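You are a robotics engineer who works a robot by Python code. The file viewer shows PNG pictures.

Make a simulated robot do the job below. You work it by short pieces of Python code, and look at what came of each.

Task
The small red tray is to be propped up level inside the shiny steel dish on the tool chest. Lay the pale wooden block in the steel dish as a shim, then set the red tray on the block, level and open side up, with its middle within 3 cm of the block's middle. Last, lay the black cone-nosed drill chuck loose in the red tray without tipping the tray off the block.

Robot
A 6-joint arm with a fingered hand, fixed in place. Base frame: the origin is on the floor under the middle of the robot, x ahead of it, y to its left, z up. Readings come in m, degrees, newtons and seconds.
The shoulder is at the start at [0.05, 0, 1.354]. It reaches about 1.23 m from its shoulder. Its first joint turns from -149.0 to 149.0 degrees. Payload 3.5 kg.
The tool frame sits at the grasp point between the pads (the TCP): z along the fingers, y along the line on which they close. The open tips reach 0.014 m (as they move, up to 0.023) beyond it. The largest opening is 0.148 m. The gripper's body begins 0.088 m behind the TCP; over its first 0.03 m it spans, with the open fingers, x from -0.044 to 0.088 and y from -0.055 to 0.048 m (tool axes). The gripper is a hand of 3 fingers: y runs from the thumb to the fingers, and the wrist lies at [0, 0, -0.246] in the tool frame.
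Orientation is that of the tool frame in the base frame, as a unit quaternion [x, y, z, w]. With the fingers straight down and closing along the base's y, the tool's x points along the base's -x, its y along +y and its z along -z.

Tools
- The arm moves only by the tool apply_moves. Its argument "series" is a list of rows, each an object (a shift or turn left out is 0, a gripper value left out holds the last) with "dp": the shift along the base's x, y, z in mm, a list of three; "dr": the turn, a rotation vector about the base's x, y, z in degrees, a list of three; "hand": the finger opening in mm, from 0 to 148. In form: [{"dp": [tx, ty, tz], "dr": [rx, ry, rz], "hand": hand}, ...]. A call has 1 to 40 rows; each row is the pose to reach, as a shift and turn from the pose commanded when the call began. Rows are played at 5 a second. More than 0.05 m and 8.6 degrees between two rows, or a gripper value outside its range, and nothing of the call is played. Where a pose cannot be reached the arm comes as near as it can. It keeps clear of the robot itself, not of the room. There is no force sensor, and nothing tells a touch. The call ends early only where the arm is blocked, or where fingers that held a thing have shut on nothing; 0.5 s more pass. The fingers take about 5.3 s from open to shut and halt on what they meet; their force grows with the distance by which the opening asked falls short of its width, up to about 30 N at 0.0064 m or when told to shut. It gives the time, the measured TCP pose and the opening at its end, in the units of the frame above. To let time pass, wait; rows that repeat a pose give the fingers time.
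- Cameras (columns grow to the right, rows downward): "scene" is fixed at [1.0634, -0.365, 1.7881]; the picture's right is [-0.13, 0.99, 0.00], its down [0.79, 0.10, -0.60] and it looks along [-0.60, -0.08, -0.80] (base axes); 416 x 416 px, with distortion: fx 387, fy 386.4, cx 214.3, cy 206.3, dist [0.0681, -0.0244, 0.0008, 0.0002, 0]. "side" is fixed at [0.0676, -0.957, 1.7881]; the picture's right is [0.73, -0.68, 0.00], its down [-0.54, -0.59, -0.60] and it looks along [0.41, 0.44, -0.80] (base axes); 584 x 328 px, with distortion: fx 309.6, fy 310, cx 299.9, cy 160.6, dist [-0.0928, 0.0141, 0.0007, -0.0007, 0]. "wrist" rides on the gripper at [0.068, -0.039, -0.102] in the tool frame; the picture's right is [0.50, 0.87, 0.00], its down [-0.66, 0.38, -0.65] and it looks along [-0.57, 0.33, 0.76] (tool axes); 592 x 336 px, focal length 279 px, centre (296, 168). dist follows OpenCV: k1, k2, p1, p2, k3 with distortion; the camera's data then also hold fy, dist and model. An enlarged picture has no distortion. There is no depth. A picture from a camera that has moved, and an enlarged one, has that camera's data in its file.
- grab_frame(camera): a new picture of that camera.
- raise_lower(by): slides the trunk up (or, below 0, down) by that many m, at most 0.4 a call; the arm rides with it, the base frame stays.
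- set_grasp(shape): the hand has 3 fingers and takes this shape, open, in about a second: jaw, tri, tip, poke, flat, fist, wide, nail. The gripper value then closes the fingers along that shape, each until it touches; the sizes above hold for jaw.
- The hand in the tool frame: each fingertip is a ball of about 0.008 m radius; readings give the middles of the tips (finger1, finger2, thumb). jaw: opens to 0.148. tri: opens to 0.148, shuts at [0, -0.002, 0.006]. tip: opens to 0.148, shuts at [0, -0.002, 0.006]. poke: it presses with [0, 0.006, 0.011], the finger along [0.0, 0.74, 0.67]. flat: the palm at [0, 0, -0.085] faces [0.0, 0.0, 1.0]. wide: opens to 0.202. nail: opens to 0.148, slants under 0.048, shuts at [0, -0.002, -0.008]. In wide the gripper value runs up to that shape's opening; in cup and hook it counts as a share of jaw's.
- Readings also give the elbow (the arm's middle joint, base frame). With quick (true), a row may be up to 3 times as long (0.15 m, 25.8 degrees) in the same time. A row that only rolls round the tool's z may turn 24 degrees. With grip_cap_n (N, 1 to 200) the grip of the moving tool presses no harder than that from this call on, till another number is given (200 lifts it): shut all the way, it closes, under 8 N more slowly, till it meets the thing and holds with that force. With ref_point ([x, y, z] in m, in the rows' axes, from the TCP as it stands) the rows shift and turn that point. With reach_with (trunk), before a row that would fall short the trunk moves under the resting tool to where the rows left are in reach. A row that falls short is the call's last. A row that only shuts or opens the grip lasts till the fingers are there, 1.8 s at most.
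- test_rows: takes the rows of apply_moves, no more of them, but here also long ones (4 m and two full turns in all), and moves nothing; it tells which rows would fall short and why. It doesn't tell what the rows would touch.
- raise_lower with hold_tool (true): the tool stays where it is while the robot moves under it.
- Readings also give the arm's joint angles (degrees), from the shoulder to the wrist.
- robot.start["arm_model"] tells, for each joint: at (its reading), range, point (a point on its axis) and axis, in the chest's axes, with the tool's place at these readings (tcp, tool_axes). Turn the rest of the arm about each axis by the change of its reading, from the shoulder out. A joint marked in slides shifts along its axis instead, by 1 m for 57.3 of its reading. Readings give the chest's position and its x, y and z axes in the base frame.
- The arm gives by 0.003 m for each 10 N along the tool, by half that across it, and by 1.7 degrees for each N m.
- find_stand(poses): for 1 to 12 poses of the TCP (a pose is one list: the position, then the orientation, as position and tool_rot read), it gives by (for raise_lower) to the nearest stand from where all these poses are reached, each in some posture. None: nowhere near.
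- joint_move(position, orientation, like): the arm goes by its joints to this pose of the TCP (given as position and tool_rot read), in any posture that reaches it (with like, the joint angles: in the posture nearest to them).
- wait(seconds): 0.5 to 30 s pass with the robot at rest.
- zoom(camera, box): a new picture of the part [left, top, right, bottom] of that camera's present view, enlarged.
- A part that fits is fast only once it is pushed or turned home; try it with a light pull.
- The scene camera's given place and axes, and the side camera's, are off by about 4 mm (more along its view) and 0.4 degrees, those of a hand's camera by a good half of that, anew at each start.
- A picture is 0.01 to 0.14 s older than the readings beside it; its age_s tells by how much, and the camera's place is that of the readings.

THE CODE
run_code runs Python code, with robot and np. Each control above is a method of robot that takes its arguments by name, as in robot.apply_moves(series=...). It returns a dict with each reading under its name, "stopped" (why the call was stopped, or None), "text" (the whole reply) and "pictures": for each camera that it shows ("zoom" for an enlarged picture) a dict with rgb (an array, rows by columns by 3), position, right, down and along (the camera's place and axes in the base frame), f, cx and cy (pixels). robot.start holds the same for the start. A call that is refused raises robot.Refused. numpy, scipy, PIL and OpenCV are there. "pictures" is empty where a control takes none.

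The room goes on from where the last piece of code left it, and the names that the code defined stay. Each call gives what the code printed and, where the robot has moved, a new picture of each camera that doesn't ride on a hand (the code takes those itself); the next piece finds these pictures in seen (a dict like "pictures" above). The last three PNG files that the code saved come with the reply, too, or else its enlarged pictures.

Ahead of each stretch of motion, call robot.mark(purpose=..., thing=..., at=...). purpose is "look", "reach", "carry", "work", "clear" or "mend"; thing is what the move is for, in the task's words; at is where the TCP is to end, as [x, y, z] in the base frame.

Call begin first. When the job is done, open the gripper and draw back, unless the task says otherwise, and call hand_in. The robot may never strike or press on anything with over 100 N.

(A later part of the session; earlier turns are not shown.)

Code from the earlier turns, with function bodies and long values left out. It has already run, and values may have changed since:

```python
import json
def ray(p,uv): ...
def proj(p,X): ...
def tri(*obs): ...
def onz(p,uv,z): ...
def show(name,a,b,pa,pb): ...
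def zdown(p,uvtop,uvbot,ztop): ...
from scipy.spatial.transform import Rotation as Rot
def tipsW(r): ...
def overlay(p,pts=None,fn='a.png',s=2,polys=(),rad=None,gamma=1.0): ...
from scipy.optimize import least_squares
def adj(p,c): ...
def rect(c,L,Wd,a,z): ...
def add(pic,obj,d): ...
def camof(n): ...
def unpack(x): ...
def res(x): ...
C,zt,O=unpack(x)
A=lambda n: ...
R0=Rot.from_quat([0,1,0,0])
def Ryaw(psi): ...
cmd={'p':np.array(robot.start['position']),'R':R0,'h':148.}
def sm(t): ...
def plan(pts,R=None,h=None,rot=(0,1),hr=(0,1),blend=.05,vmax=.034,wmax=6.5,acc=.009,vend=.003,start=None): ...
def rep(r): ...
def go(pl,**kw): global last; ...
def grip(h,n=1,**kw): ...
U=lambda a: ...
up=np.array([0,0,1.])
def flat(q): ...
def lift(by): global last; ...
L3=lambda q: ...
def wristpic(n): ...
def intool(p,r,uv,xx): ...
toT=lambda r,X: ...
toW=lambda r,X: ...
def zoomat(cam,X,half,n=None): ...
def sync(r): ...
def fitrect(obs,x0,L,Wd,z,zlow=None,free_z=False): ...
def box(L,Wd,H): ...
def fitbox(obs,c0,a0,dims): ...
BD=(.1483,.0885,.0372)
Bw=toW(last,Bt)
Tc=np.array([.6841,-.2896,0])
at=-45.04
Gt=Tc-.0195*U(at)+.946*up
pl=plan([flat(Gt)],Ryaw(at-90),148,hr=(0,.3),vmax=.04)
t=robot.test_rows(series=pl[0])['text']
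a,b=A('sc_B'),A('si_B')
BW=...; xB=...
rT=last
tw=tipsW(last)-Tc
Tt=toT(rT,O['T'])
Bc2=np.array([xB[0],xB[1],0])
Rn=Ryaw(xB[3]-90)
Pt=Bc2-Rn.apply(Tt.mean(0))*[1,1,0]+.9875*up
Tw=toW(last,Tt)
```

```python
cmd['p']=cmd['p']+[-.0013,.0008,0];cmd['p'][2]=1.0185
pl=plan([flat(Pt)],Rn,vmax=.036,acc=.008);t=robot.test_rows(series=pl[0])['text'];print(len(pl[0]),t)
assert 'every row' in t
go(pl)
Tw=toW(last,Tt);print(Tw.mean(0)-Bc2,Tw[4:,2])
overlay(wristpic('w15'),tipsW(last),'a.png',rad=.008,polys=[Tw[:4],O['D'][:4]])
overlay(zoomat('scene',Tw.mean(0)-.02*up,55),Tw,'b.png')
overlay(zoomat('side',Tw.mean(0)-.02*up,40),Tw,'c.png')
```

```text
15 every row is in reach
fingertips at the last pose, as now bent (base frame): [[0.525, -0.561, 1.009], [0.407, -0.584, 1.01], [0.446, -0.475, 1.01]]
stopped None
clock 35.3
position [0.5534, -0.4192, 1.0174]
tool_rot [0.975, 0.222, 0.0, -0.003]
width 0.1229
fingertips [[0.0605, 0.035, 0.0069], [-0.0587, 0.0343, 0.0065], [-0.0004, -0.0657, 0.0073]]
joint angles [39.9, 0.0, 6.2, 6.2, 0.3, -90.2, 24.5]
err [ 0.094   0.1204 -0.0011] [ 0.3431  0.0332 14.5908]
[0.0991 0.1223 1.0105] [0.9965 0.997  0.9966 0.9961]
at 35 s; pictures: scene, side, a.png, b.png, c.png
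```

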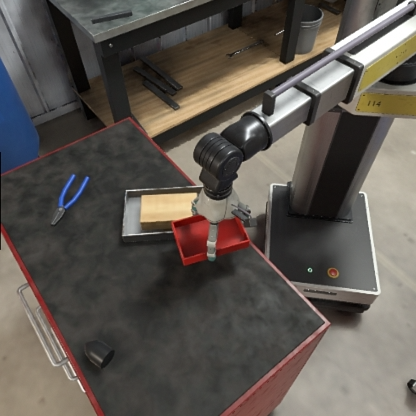

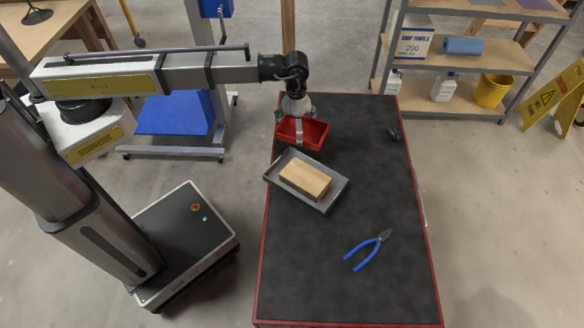

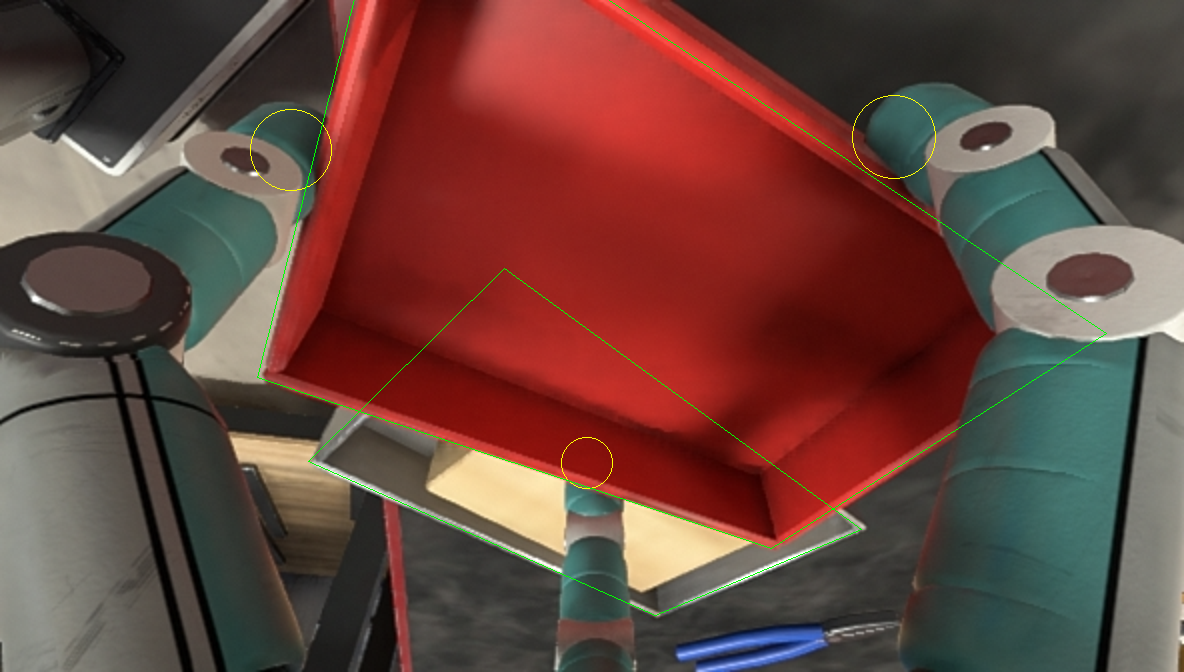

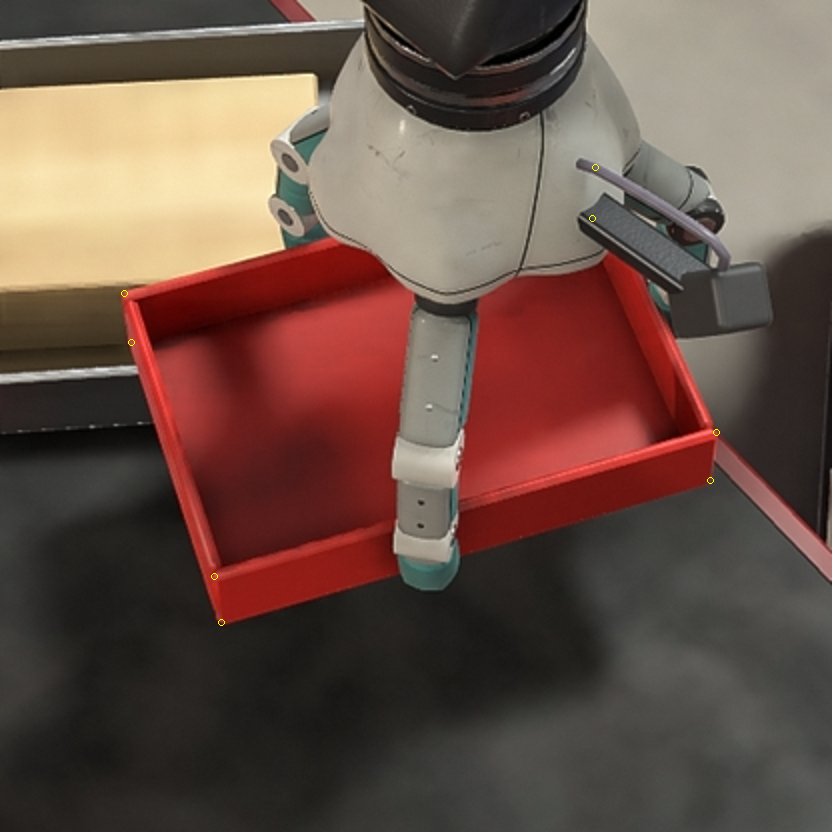

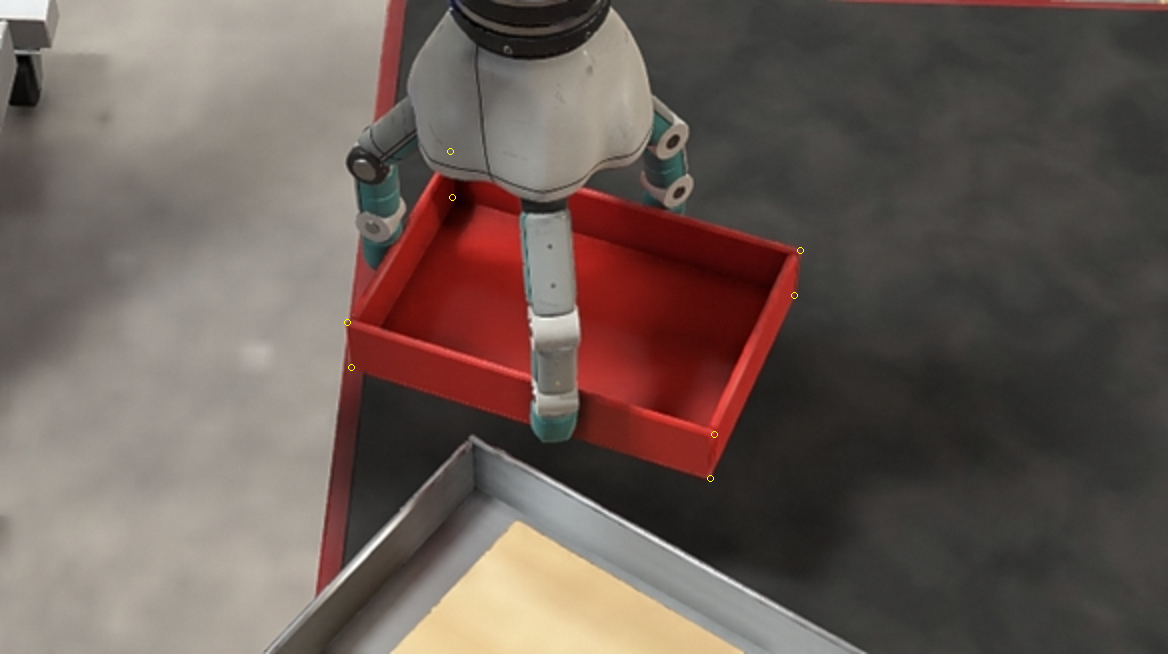

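```python
print(last['text']);[print(r) for r in pl[0]]
for dz in (0,-1,1,-2,2,-3,3): print(dz,robot.test_rows(series=[{'dp':[-20,-25,dz]}])['text'])
```

```text
clock: 35.3
position: [0.5534, -0.4192, 1.0174]
tool_rot: [0.975, 0.222, 0.0, -0.003]
width: 0.1229
shape: jaw
fingertips: [[0.0605, 0.035, 0.0069], [-0.0587, 0.0343, 0.0065], [-0.0004, -0.0657, 0.0073]]
joint angles: [39.9, 0.0, 6.2, 6.2, 0.3, -90.2, 24.5]
elbow: [0.4797, -0.3571, 1.2605]
out of reach, approached as far as the arm can: row 8 (row 8: the arm can't take that pose from this posture; short by 0.022 m and 3.0 degrees)
joints allow a turn about the tool's z of: [140.0, -190.0]
trunk travel left (down, up): [-0.777, 0.193]
chest position: [0.0003, -0.0005, 1.2636]
chest axes: [[1.0, 0.0, -0.0002], [0.0, 1.0, 0.0], [0.0002, 0.0, 1.0]]
{'dp': [-4.09, -5.16, 0.0], 'dr': [0.0, 0.0, -0.038]}
{'dp': [-12.76, -16.11, 0.0], 'dr': [0.0, 0.0, -0.362]}
{'dp': [-26.03, -32.85, 0.0], 'dr': [0.0, 0.0, -1.438]}
{'dp': [-43.89, -55.38, 0.0], 'dr': [0.0, 0.0, -3.835]}
{'dp': [-65.19, -82.26, 0.0], 'dr': [0.0, 0.0, -7.793]}
{'dp': [-86.69, -109.38, 0.0], 'dr': [0.0, 0.0, -12.591]}
{'dp': [-108.18, -136.5, 0.0], 'dr': [0.0, 0.0, -17.759]}
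{'dp': [-129.64, -163.58, 0.0], 'dr': [0.0, 0.0, -22.852]}
{'dp': [-149.34, -188.43, 0.0], 'dr': [0.0, 0.0, -27.092]}
{'dp': [-166.28, -209.8, 0.0], 'dr': [0.0, 0.0, -30.143]}
{'dp': [-180.47, -227.71, 0.0], 'dr': [0.0, 0.0, -32.107]}
{'dp': [-191.9, -242.13, 0.0], 'dr': [0.0, 0.0, -33.207]}
{'dp': [-200.58, -253.08, 0.0], 'dr': [0.0, 0.0, -33.711]}
{'dp': [-206.5, -260.55, 0.0], 'dr': [0.0, 0.0, -33.874]}
{'dp': [-209.67, -264.55, 0.0], 'dr': [0.0, 0.0, -33.897]}
0 every row is in reach
fingertips at the last pose, as now bent (base frame): [[0.602, -0.451, 1.013], [0.494, -0.502, 1.014], [0.504, -0.387, 1.013]]
-1 every row is in reach
fingertips at the last pose, as now bent (base frame): [[0.602, -0.451, 1.012], [0.494, -0.502, 1.013], [0.504, -0.387, 1.012]]
1 would fall short: row 1 (row 1: the arm can't take that pose from this posture; short by 0.011 m and 0.0 degrees; no clear posture reaches the last pose from here; with reach_with the robot looks for a place from which the rows are in reach)
fingertips at the last pose, as now bent (base frame): [[0.602, -0.451, 1.014], [0.494, -0.502, 1.015], [0.504, -0.387, 1.014]]
-2 every row is in reach
fingertips at the last pose, as now bent (base frame): [[0.602, -0.451, 1.011], [0.494, -0.502, 1.012], [0.504, -0.387, 1.011]]
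2 would fall short: row 1 (row 1: the arm can't take that pose from this posture; short by 0.011 m and 0.0 degrees; no clear posture reaches the last pose from here; with reach_with the robot looks for a place from which the rows are in reach)
fingertips at the last pose, as now bent (base frame): [[0.602, -0.451, 1.015], [0.494, -0.502, 1.016], [0.504, -0.387, 1.015]]
-3 every row is in reach
fingertips at the last pose, as now bent (base frame): [[0.602, -0.451, 1.01], [0.494, -0.502, 1.011], [0.504, -0.387, 1.01]]
3 would fall short: row 1 (row 1: the arm can't take that pose from this posture; short by 0.022 m and 0.0 degrees; no clear posture reaches the last pose from here; with reach_with the robot looks for a place from which the rows are in reach)
fingertips at the last pose, as now bent (base frame): [[0.602, -0.451, 1.016], [0.494, -0.502, 1.017], [0.504, -0.387, 1.016]]
at 35 s; pictures: scene, side
```

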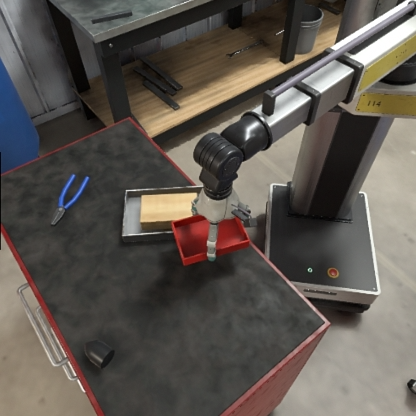

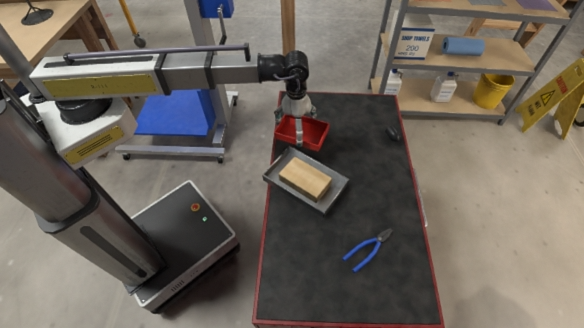

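```python
import re
def ok(rows): return 'every row' in robot.test_rows(series=rows)['text']
def zoff():
    g=[dz for dz in np.arange(-6,6.1,.5) if ok([{'dp':[0,0,float(dz)]}])]
    print('dz ok',g[0],g[-1]);return float((g[0]+g[-1])/2)
def cmdtips(row):
    t=robot.test_rows(series=[row])['text'];return np.array(json.loads(t.split('(base frame): ')[1].split('\n')[0]))
def withz(pl,dz):
    rows=[dict(r,dp=[r['dp'][0],r['dp'][1],round(r['dp'][2]+dz,2)]) for r in pl[0]];return rows,pl[1]
dz=zoff()
print(cmdtips({'dp':[0,0,0]})-tipsW(last))
sync(last)
cmd['p']=cmd['p']+(cmdtips({'dp':[0,0,0]})-tipsW(last)).mean(0)*[1,1,0]
yaw=lambda R:np.degrees((R*R0.inv()).as_euler('ZYX')[0])
cmd['R']=Ryaw(yaw(cmd['R']))
pl=withz(plan([flat(Pt)],Rn,vmax=.036,acc=.008),dz);print(len(pl[0]))
assert ok(pl[0])
robot.mark(purpose='carry',thing='small red tray',at=L3(Pt))
go(pl);print(last['text'])
Tw=toW(last,Tt);print(Tw.mean(0)-Bc2,Tw[4:,2])
overlay(wristpic('w15'),tipsW(last),'a.png',rad=.008,polys=[Tw[:4],O['D'][:4]])
overlay(zoomat('scene',Tw.mean(0)-.02*up,55),Tw,'b.png')
overlay(zoomat('side',Tw.mean(0)-.02*up,40),Tw,'c.png')
```

```text
dz ok -4.0 1.5
[[-0.0011 -0.0015  0.0026]
 [-0.0013 -0.0015  0.0034]
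 [-0.0006 -0.0019  0.0025]]
10
stopped None
clock 37.9
position [0.461, -0.5395, 1.0162]
tool_rot [0.995, 0.096, -0.001, 0.0]
width 0.1228
fingertips [[0.0605, 0.035, 0.0069], [-0.059, 0.0348, 0.0067], [-0.0004, -0.0657, 0.0073]]
joint angles [52.7, 0.0, 6.8, 6.8, 0.0, -90.0, 26.2]
err [ 0.0016  0.0001 -0.0012] [-0.0111  0.1141 -0.0415]
clock: 37.9
position: [0.461, -0.5395, 1.0162]
tool_rot: [0.995, 0.096, -0.001, 0.0]
width: 0.1228
shape: jaw
fingertips: [[0.0605, 0.035, 0.0069], [-0.059, 0.0348, 0.0067], [-0.0004, -0.0657, 0.0073]]
joint angles: [52.7, 0.0, 6.8, 6.8, 0.0, -90.0, 26.2]
elbow: [0.3985, -0.4597, 1.2632]
joints allow a turn about the tool's z of: [0.0, 0.0]
trunk travel left (down, up): [-0.777, 0.193]
chest position: [0.0001, -0.0006, 1.2636]
chest axes: [[1.0, 0.0, -0.0001], [0.0, 1.0, 0.0001], [0.0001, -0.0001, 1.0]]
[0.0016 0.     1.0094] [0.9952 0.9953 0.9958 0.9957]
at 38 s; pictures: scene, side, a.png, b.png, c.png
```

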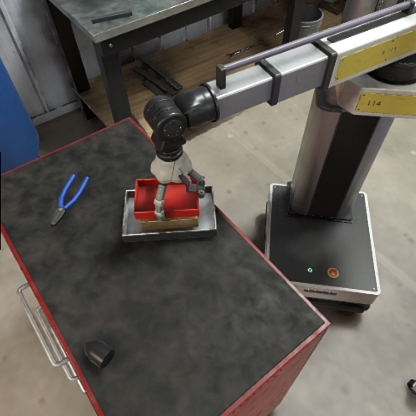

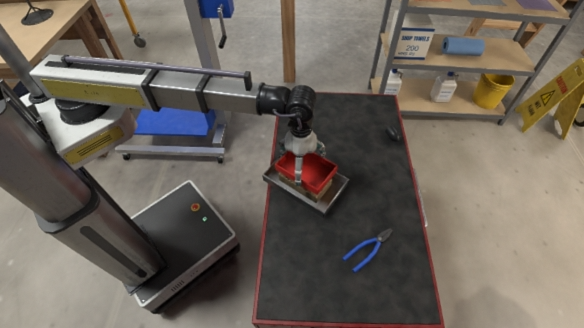

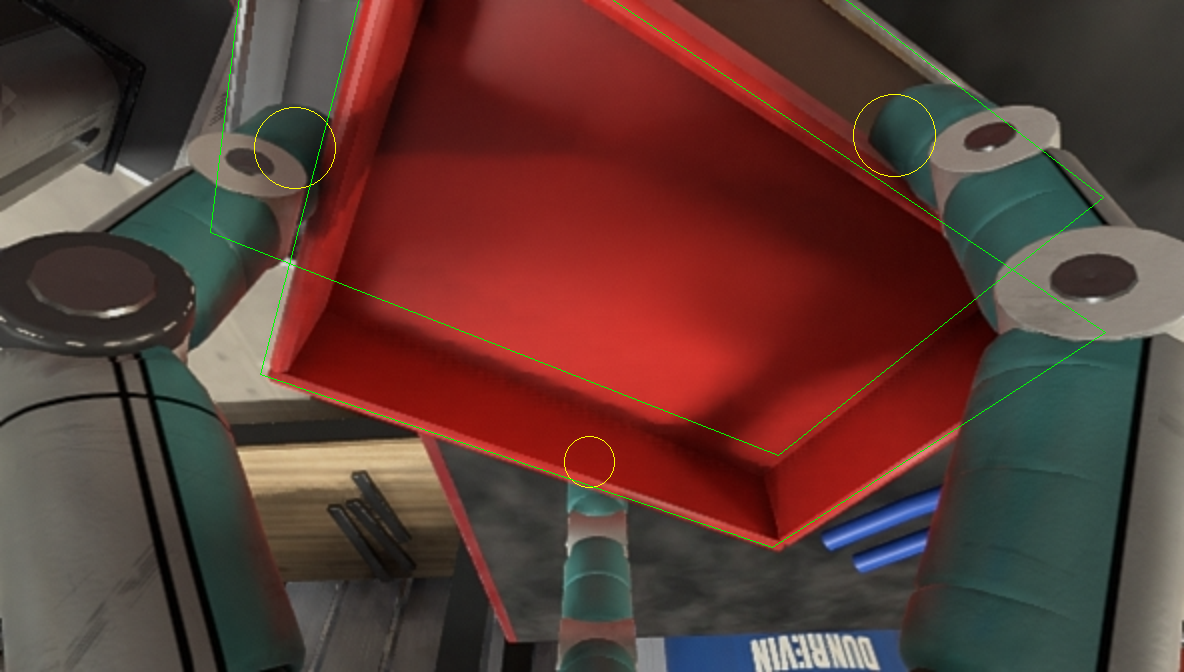

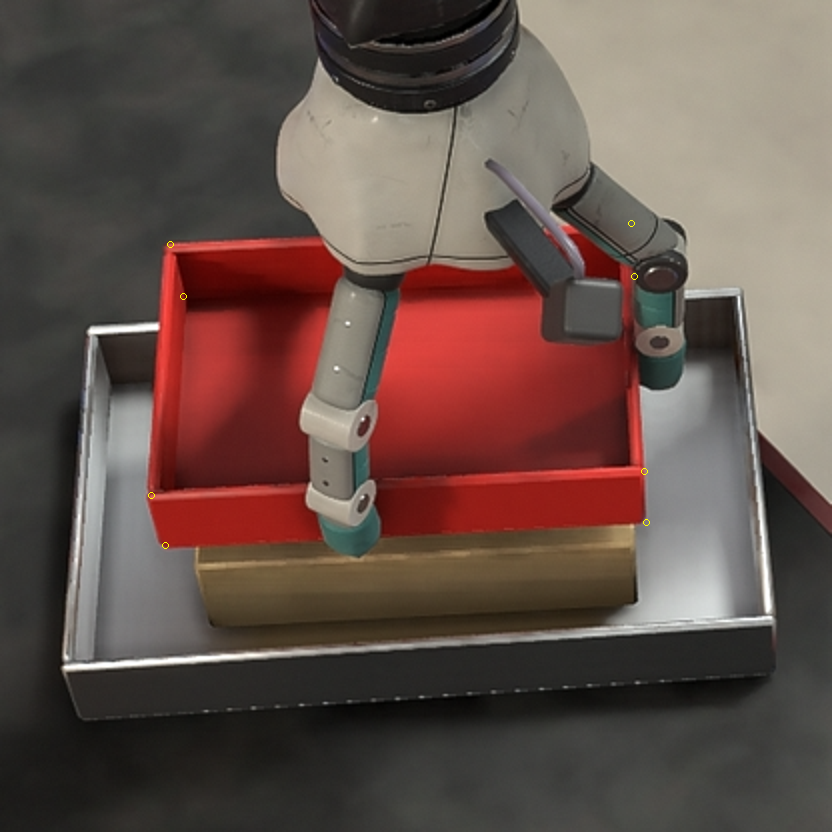

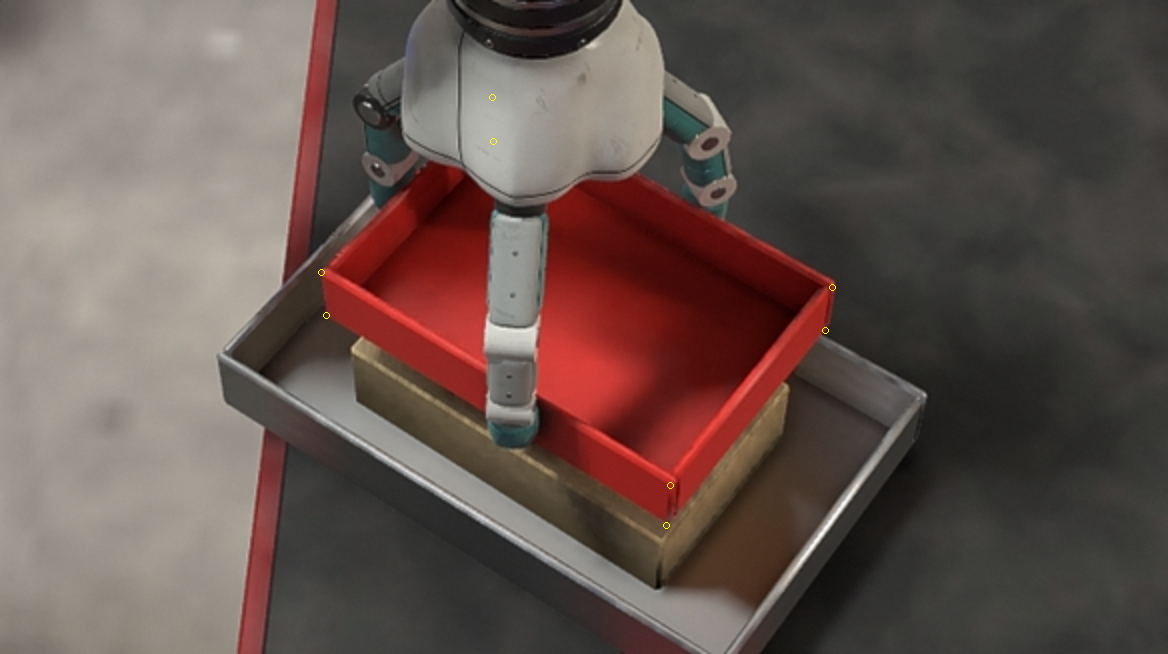

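```python
TD=(.1595,.108,.028)
a,b=A('sc_t'),A('si_t')
xx,Tw=fitbox([(a,3,(164,244)),(a,2,(147,495)),(a,6,(162,547)),(a,1,(642,469)),(a,5,(644,522)),(b,0,(323,273)),(b,4,(327,315)),(b,3,(674,481)),(b,7,(671,521)),(b,2,(835,283))],Tw.mean(0),-79,TD)
gap=Tw[4:,2].mean()-BW[:4,2].mean();print('gap',gap,'off',xx[:2]-xB[:2])
assert .024<gap<.032 and np.linalg.norm(xx[:2]-xB[:2])<.005
cmd['p'][2]=1.0165
Tt=toT(last,Tw)
lift(-round(gap,4))
Tw=toW(last,Tt);print(Tw[4:,2])
overlay(wristpic('w16'),tipsW(last),'a.png',rad=.008,polys=[Tw[:4],O['D'][:4]])
overlay(zoomat('scene',Tw.mean(0)-.01*up,55),Tw,'b.png')
overlay(zoomat('side',Tw.mean(0)-.01*up,36),Tw,'c.png')
```

```text
fit [  0.4668  -0.5609   1.0111 -78.6889  -0.5041   0.1869] [ 0.7 -0.6  0.4  0.1 -0.5 -0.6  1.   0.7  0.9 -0.4 -0.1 -0.8  0.5 -0.
  0.8  0.8  0.7  1.3  0.8 -0.2]
gap 0.029436035839327968 off [ 0.0025 -0.0007]
stopped None
clock 38.9
position [0.4607, -0.5413, 0.9858]
tool_rot [0.995, 0.096, -0.001, 0.001]
width 0.1223
fingertips [[0.0623, 0.0363, 0.0059], [-0.0584, 0.0363, 0.006], [-0.0002, -0.0642, 0.0071]]
joint angles [52.7, 0.0, 6.9, 6.9, -0.1, -90.1, 26.3]
err [ 0.0013 -0.0017 -0.0013]
[0.9657 0.966  0.9678 0.9674]
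at 39 s; pictures: scene, side, a.png, b.png, c.png
```

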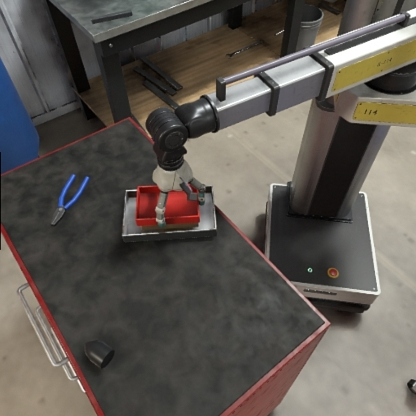

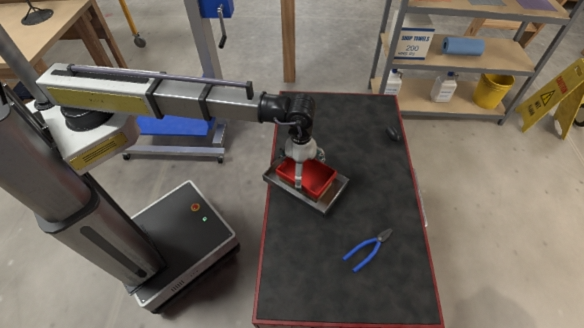

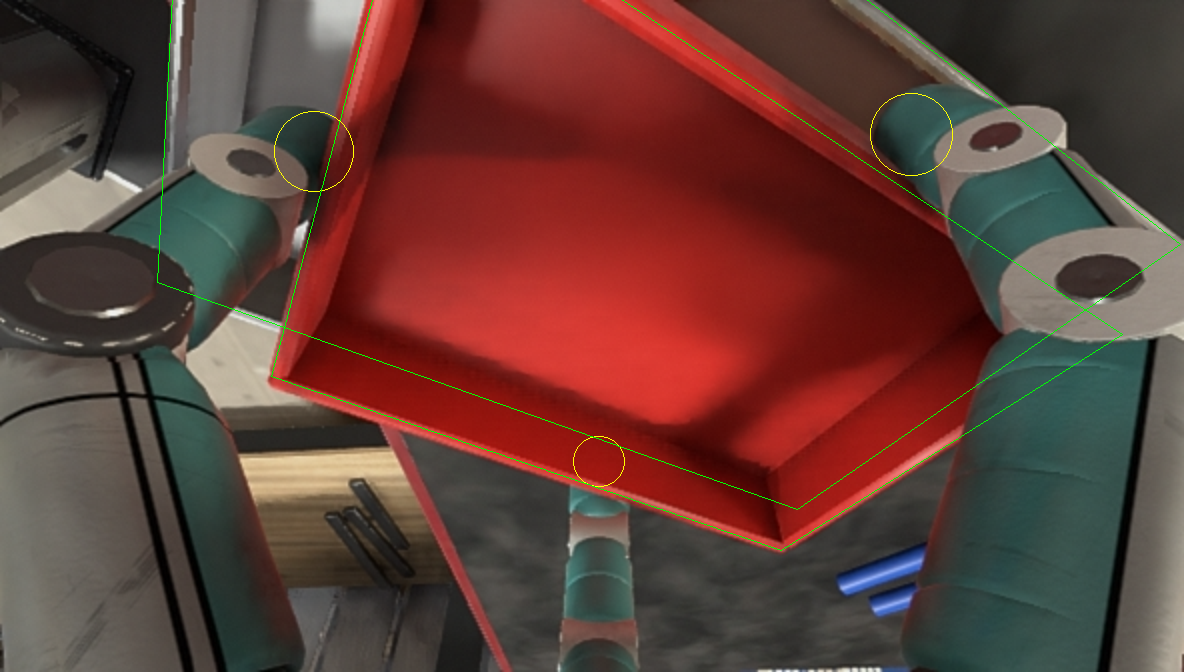

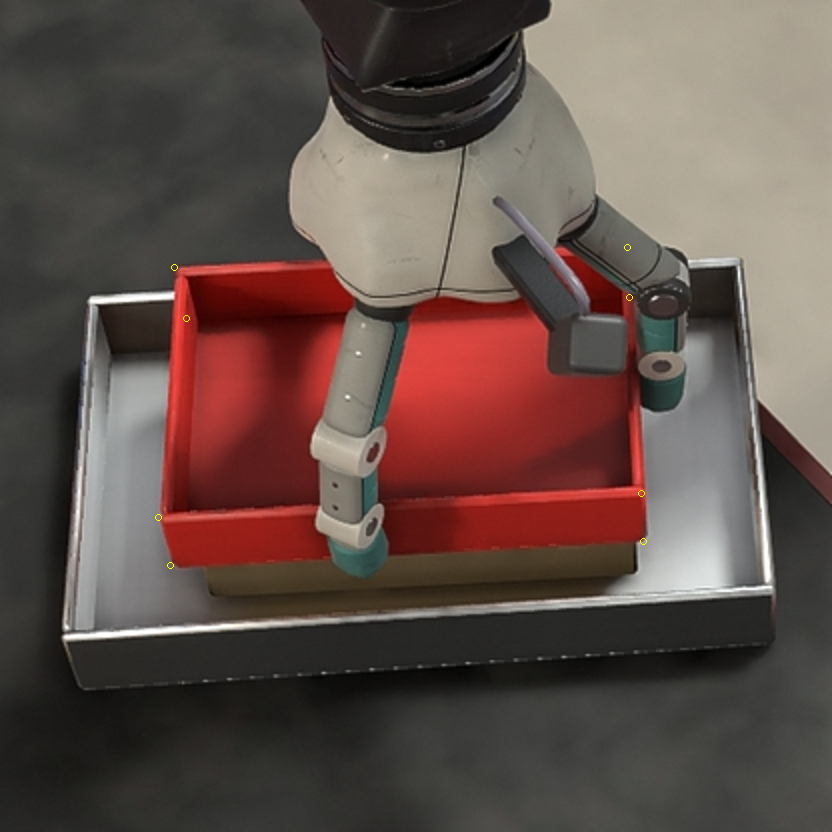

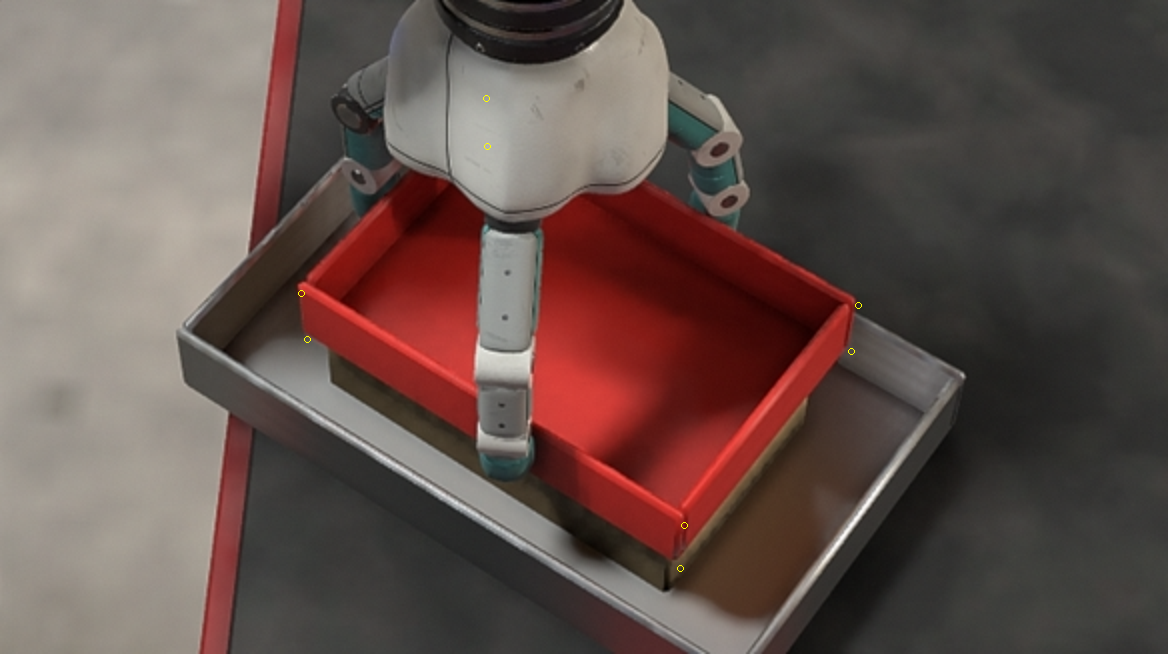

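```python
robot.mark(purpose='clear',thing='small red tray',at=L3(cmd['p']+.05*up))
grip(138)
lift(.05)
sil_sc=np.array([(207,272),(216,250),(237,235),(300,221),(362,211),(448,238),(607,348),(619,371),(610,413),(573,487),(528,547),(472,594),(438,604),(420,586),(286,492),(216,398),(206,320)])
sil_si=np.array([(224,141),(229,127),(243,113),(258,105),(276,101),(287,104),(314,144),(324,172),(316,199),(311,206),(302,207),(269,199),(252,186)])*2
from scipy.spatial import ConvexHull
def chuckpts(x,n=36):
    cx,cy,cz,a,R,Lc,Lt,rt=x;u=U(a);v=U(a+90);th=np.linspace(0,2*np.pi,n,endpoint=False)
    ring=lambda s,r:np.array([cx,cy,cz])+s*u+r*(np.outer(np.cos(th),v)+np.outer(np.sin(th),up))
    return [ring(0,R),ring(Lc,R),ring(Lt,rt)]
def sd(p,x,pts):
    q=proj(p,np.concatenate(chuckpts(x)));E=ConvexHull(q).equations
    return ((pts/2-.5)@E[:,:2].T+E[:,2]).max(1)
s=least_squares(lambda x:np.r_[sd(A('sc_chuck'),x,sil_sc),sd(A('si_chuck'),x,sil_si)],[.8537,-.6114,.947,-114.6,.022,.038,.061,.006],x_scale=[.001]*3+[1]+[.001]*4)
xc=s.x;print(xc,np.round(s.fun,1))
overlay(A('sc_chuck'),None,'a.png',polys=chuckpts(xc),gamma=.7)
overlay(A('si_chuck'),None,'b.png',polys=chuckpts(xc),gamma=.6)
overlay(zoomat('scene',Tw.mean(0)-.01*up,55),Tw,'c.png')
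```

```text
stopped None
clock 40.4
position [0.4609, -0.5396, 0.9876]
tool_rot [0.995, 0.096, -0.001, 0.0]
width 0.1385
fingertips [[0.0669, 0.0391, 0.0056], [-0.0664, 0.0379, 0.0053], [-0.0003, -0.0764, 0.0057]]
joint angles [52.7, 0.0, 6.8, 6.8, 0.0, -90.0, 26.3]
err [ 0.0015 -0.      0.0005] [-0.0111  0.1141 -0.0415]
stopped None
clock 41.5
position [0.4611, -0.5399, 1.0367]
tool_rot [0.995, 0.096, -0.001, 0.0]
width 0.1388
fingertips [[0.0669, 0.0391, 0.0056], [-0.0669, 0.0388, 0.006], [-0.0003, -0.0764, 0.0057]]
joint angles [52.7, 0.0, 6.8, 6.8, 0.0, -90.0, 26.2]
err [ 0.0017 -0.0003 -0.0004]
[   0.8537   -0.6118    0.9459 -114.6465    0.0206    0.0403    0.0597
    0.0054] [-0.4  1.5 -0.4  0.2  0.3 -0.9 -0.2 -0.6 -0.9 -0.3  0.3  0.1  1.3 -0.7
  0.9  1.3  0.7  2.1  1.5  0.9 -0.  -0.7 -1.2 -2.8 -1.1 -2.5 -0.2 -0.3
 -2.2  1.8]
at 42 s; pictures: scene, side, a.png, b.png, c.png
```

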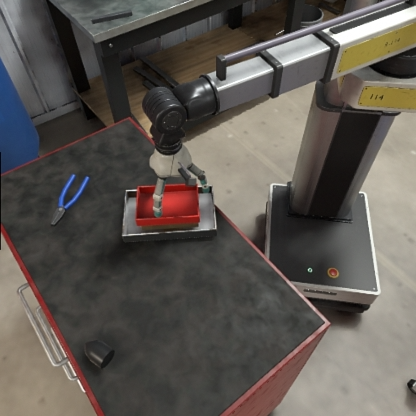

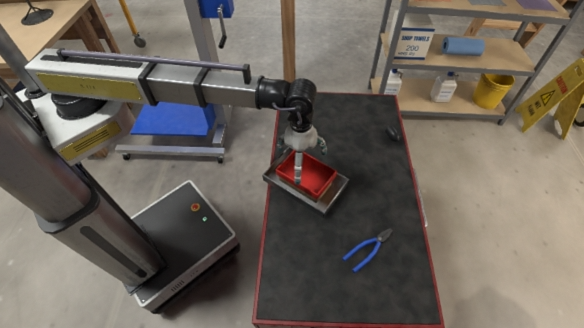

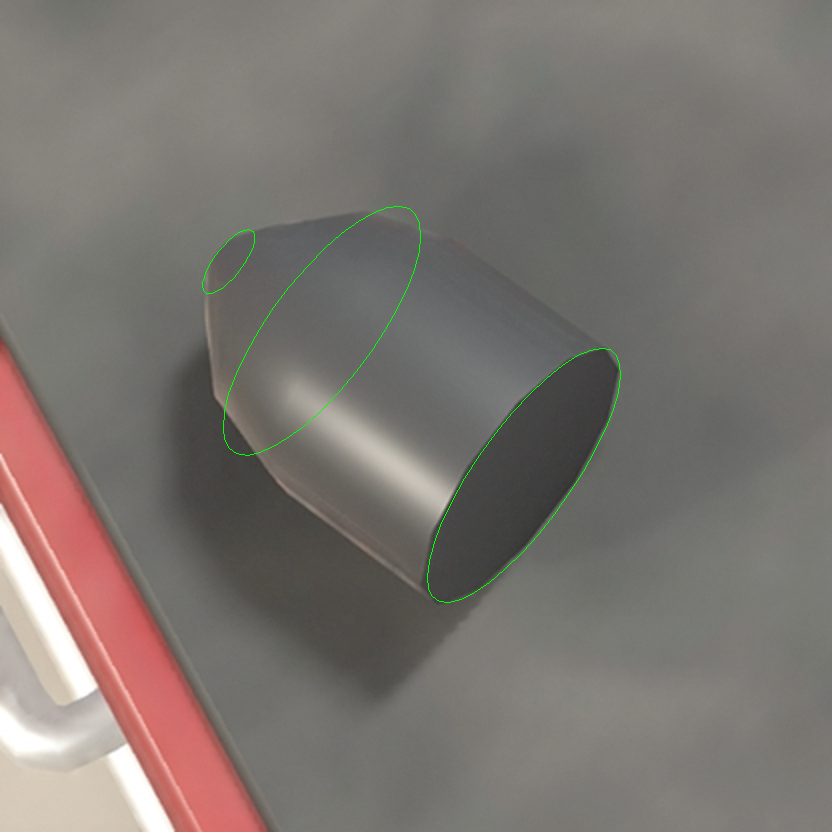

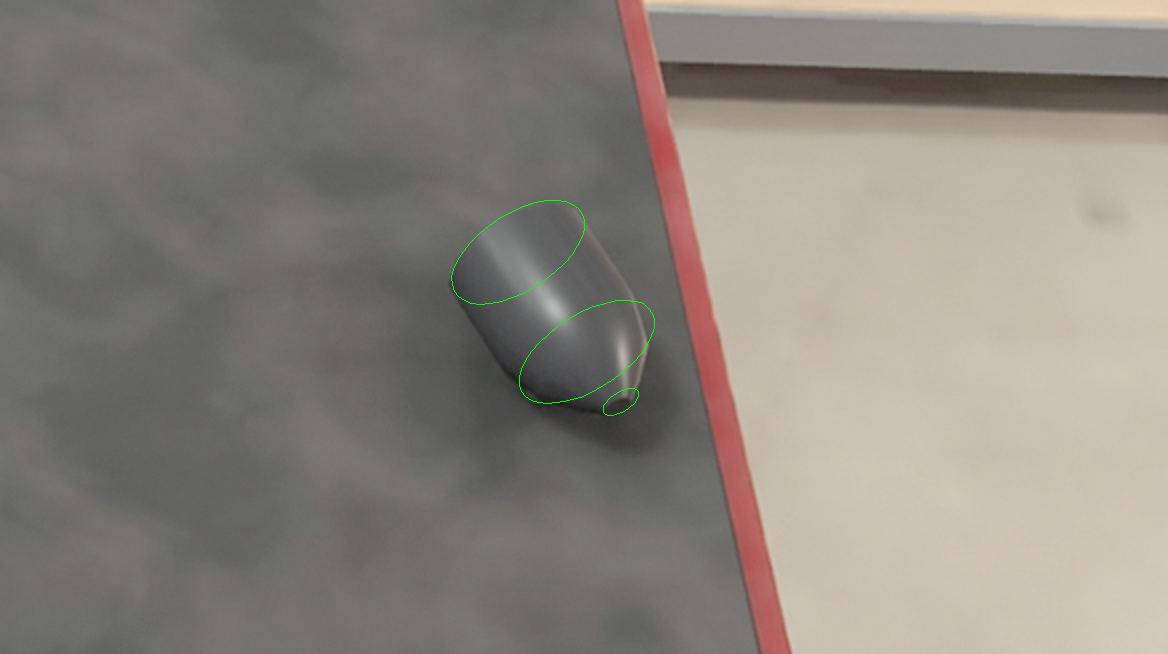

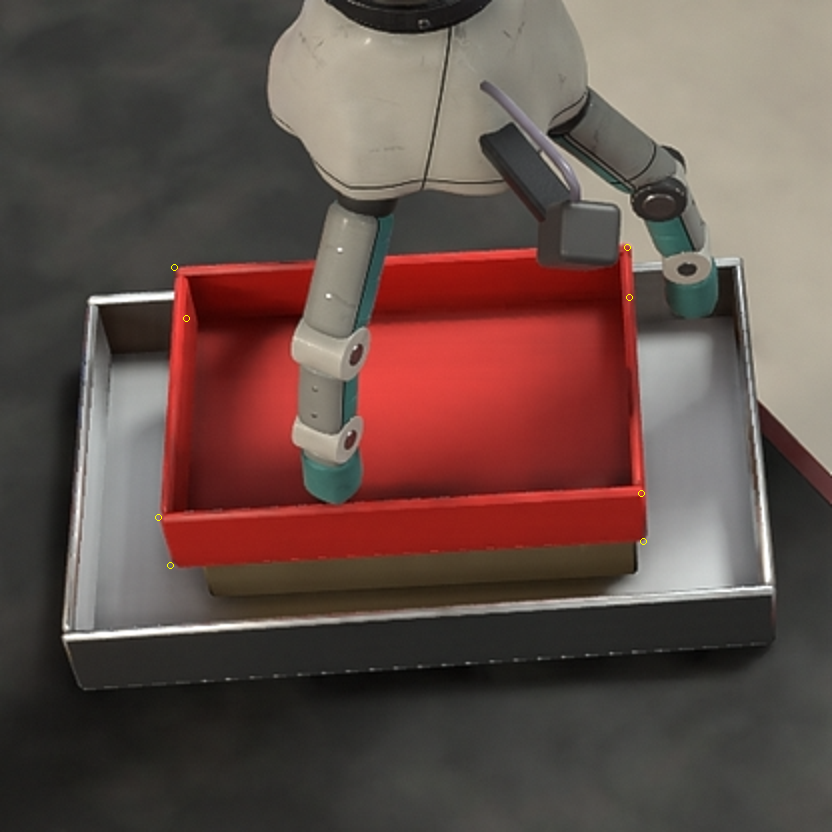

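```python
ac=xc[3];Cc=np.array([xc[0],xc[1],.9445])+.024*U(ac)
az=np.degrees(np.arctan2(Cc[1],Cc[0]-.05))
Rc=Rot.from_rotvec(-np.radians(6.5)*U(az+90))*Ryaw(ac-90)
print('tool z',Rc.apply([0,0,1]))
Gc=Cc-.006*Rc.apply([0,0,1]);print(Gc)
def inplane(pl,dz):
    h=lambda R:245.6*(1+R.apply([0,0,1])[2])
    rows=[dict(r,dp=[r['dp'][0],r['dp'][1],round(float(dz+h(Rot.from_rotvec(np.radians(r['dr']))*cmd['R'])-h(cmd['R'])),2)]) for r in pl[0]]
    e=dict(pl[1]);e['p']=e['p']+up*(h(e['R'])-h(cmd['R']))/1000
    return rows,e
print('cmd-meas',(cmdtips({'dp':[0,0,0]})-tipsW(last)).mean(0),cmd['p']-np.array(last['position']))
cmd['p']=np.array(last['position'])+(cmdtips({'dp':[0,0,0]})-tipsW(last)).mean(0)*[1,1,0]
pl=inplane(plan([flat(Gc)],Rc,76,hr=(0,.85),vmax=.04),zoff())
t=robot.test_rows(series=pl[0])['text'];print(len(pl[0]),t)
assert 'every row' in t
robot.mark(purpose='reach',thing='black cone-nosed drill chuck',at=L3(Gc))
go(pl);print(last['text'])
tw=tipsW(last)-Cc
print('along',tw@U(ac),'across',tw@U(ac+90),tw[:,2],tw.mean(0))
overlay(wristpic('w17'),tipsW(last)-up*tw[:,2].mean(),'a.png',rad=.008,polys=chuckpts(xc),gamma=.7)
```

```text
tool z [ 0.0885 -0.0706 -0.9936]
[ 0.8432 -0.6332  0.9505]
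cmd-meas [-0.0004  0.0004  0.0001] [-0.0017  0.0003  0.0004]
dz ok -3.0 2.5
15 every row is in reach
fingertips at the last pose, as now bent (base frame): [[0.888, -0.697, 1.041], [0.767, -0.642, 1.026], [0.876, -0.564, 1.03]]
stopped None
clock 44.9
position [0.8449, -0.6332, 1.0376]
tool_rot [0.975, -0.214, 0.049, 0.025]
width 0.0759
fingertips [[0.0409, 0.0234, 0.0057], [-0.0382, 0.0218, 0.0066], [0.0003, -0.0456, 0.006]]
joint angles [38.6, 0.0, 15.7, 15.7, 0.0, -83.6, 76.1]
err [ 0.0017  0.     -0.0007] [ 0.0603  0.1976 -0.1166]
clock: 44.9
position: [0.8449, -0.6332, 1.0376]
tool_rot: [0.975, -0.214, 0.049, 0.025]
width: 0.0759
shape: jaw
fingertips: [[0.0409, 0.0234, 0.0057], [-0.0382, 0.0218, 0.0066], [0.0003, -0.0456, 0.006]]
joint angles: [38.6, 0.0, 15.7, 15.7, 0.0, -83.6, 76.1]
elbow: [0.7431, -0.5528, 1.2819]
joints allow a turn about the tool's z of: [90.0, -240.0]
trunk travel left (down, up): [-0.798, 0.172]
chest position: [-0.0002, 0.0001, 1.2829]
chest axes: [[1.0, 0.0, 0.0], [0.0, 1.0, 0.0002], [0.0, -0.0002, 1.0]]
along [ 0.0226  0.021  -0.0463] across [ 0.0421 -0.0365  0.002 ] [0.0924 0.0831 0.0859] [ 0.0027 -0.0003  0.0871]
at 45 s; pictures: scene, side, a.png
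```

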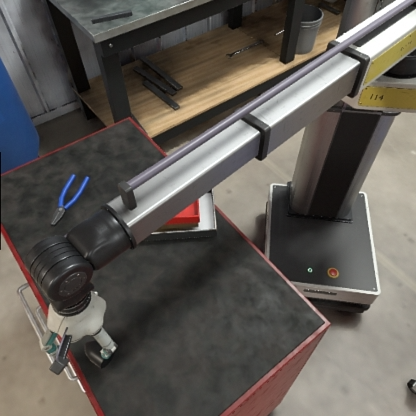

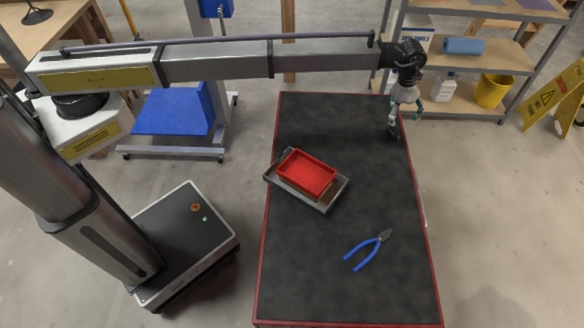

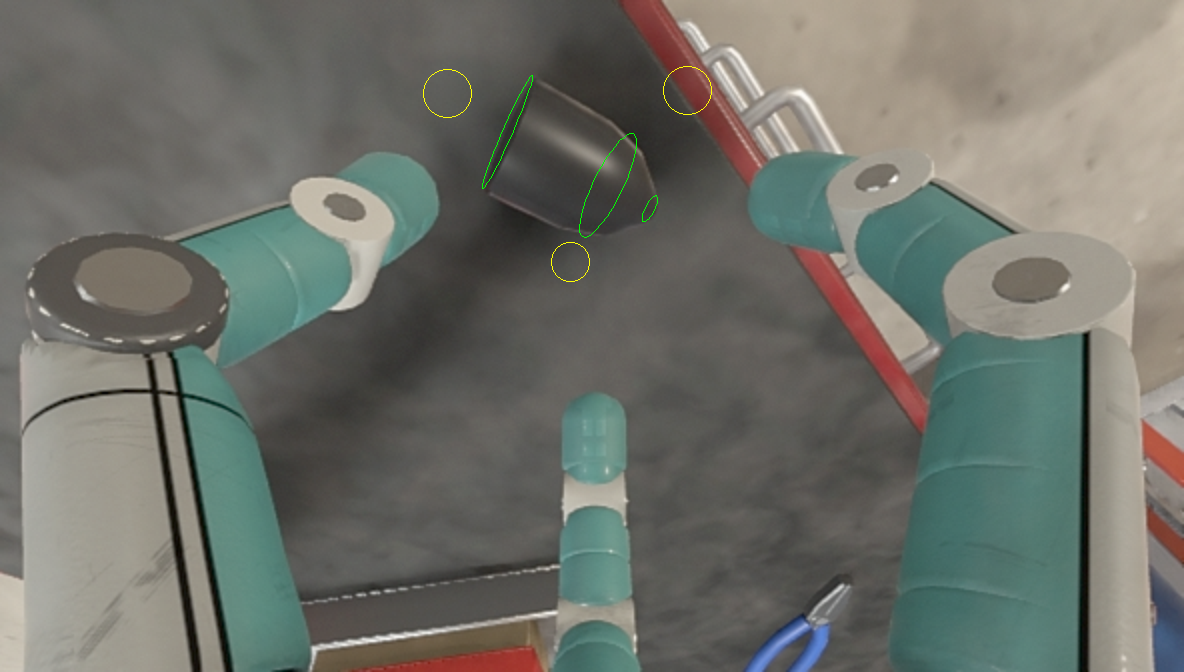

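```python
lift(-.088)
wristpic('w18a')
grip(0,grip_cap_n=22)
rC=last
tw=tipsW(last)-Cc
print('along',tw@U(ac),'across',tw@U(ac+90),tw[:,2],tw.mean(0))
overlay(wristpic('w18'),tipsW(last),'a.png',rad=.008,polys=chuckpts(xc),gamma=.7)
overlay(zoomat('scene',Cc,40),tipsW(last),'b.png',rad=.008,polys=chuckpts(xc),gamma=.7)
overlay(zoomat('side',Cc+.01*up,25),tipsW(last),'c.png',rad=.008,polys=chuckpts(xc),gamma=.7)
```

```text
stopped None
clock 46.5
position [0.8445, -0.6348, 0.9504]
tool_rot [0.975, -0.213, 0.052, 0.025]
width 0.0759
fingertips [[0.0409, 0.0234, 0.0057], [-0.0382, 0.0218, 0.0066], [0.0003, -0.0456, 0.006]]
joint angles [38.6, 0.0, 15.7, 15.7, 0.0, -83.5, 76.1]
err [ 0.0013 -0.0016  0.0001]
stopped None
clock 48.5
position [0.8447, -0.635, 0.9502]
tool_rot [0.975, -0.213, 0.052, 0.025]
width 0.0399
fingertips [[0.0219, 0.0121, 0.0049], [-0.0237, 0.0133, 0.0049], [0.0, -0.0261, 0.0045]]
joint angles [38.6, 0.0, 15.7, 15.7, 0.0, -83.5, 76.1]
err [ 0.0015 -0.0018 -0.0001] [-0.0188 -0.1349  0.0038]
along [ 0.013   0.0143 -0.0252] across [ 0.0238 -0.0216  0.002 ] [ 0.0036 -0.0015  0.0005] [ 0.001  -0.0012  0.0009]
at 49 s; pictures: scene, side, a.png, b.png, c.png
```

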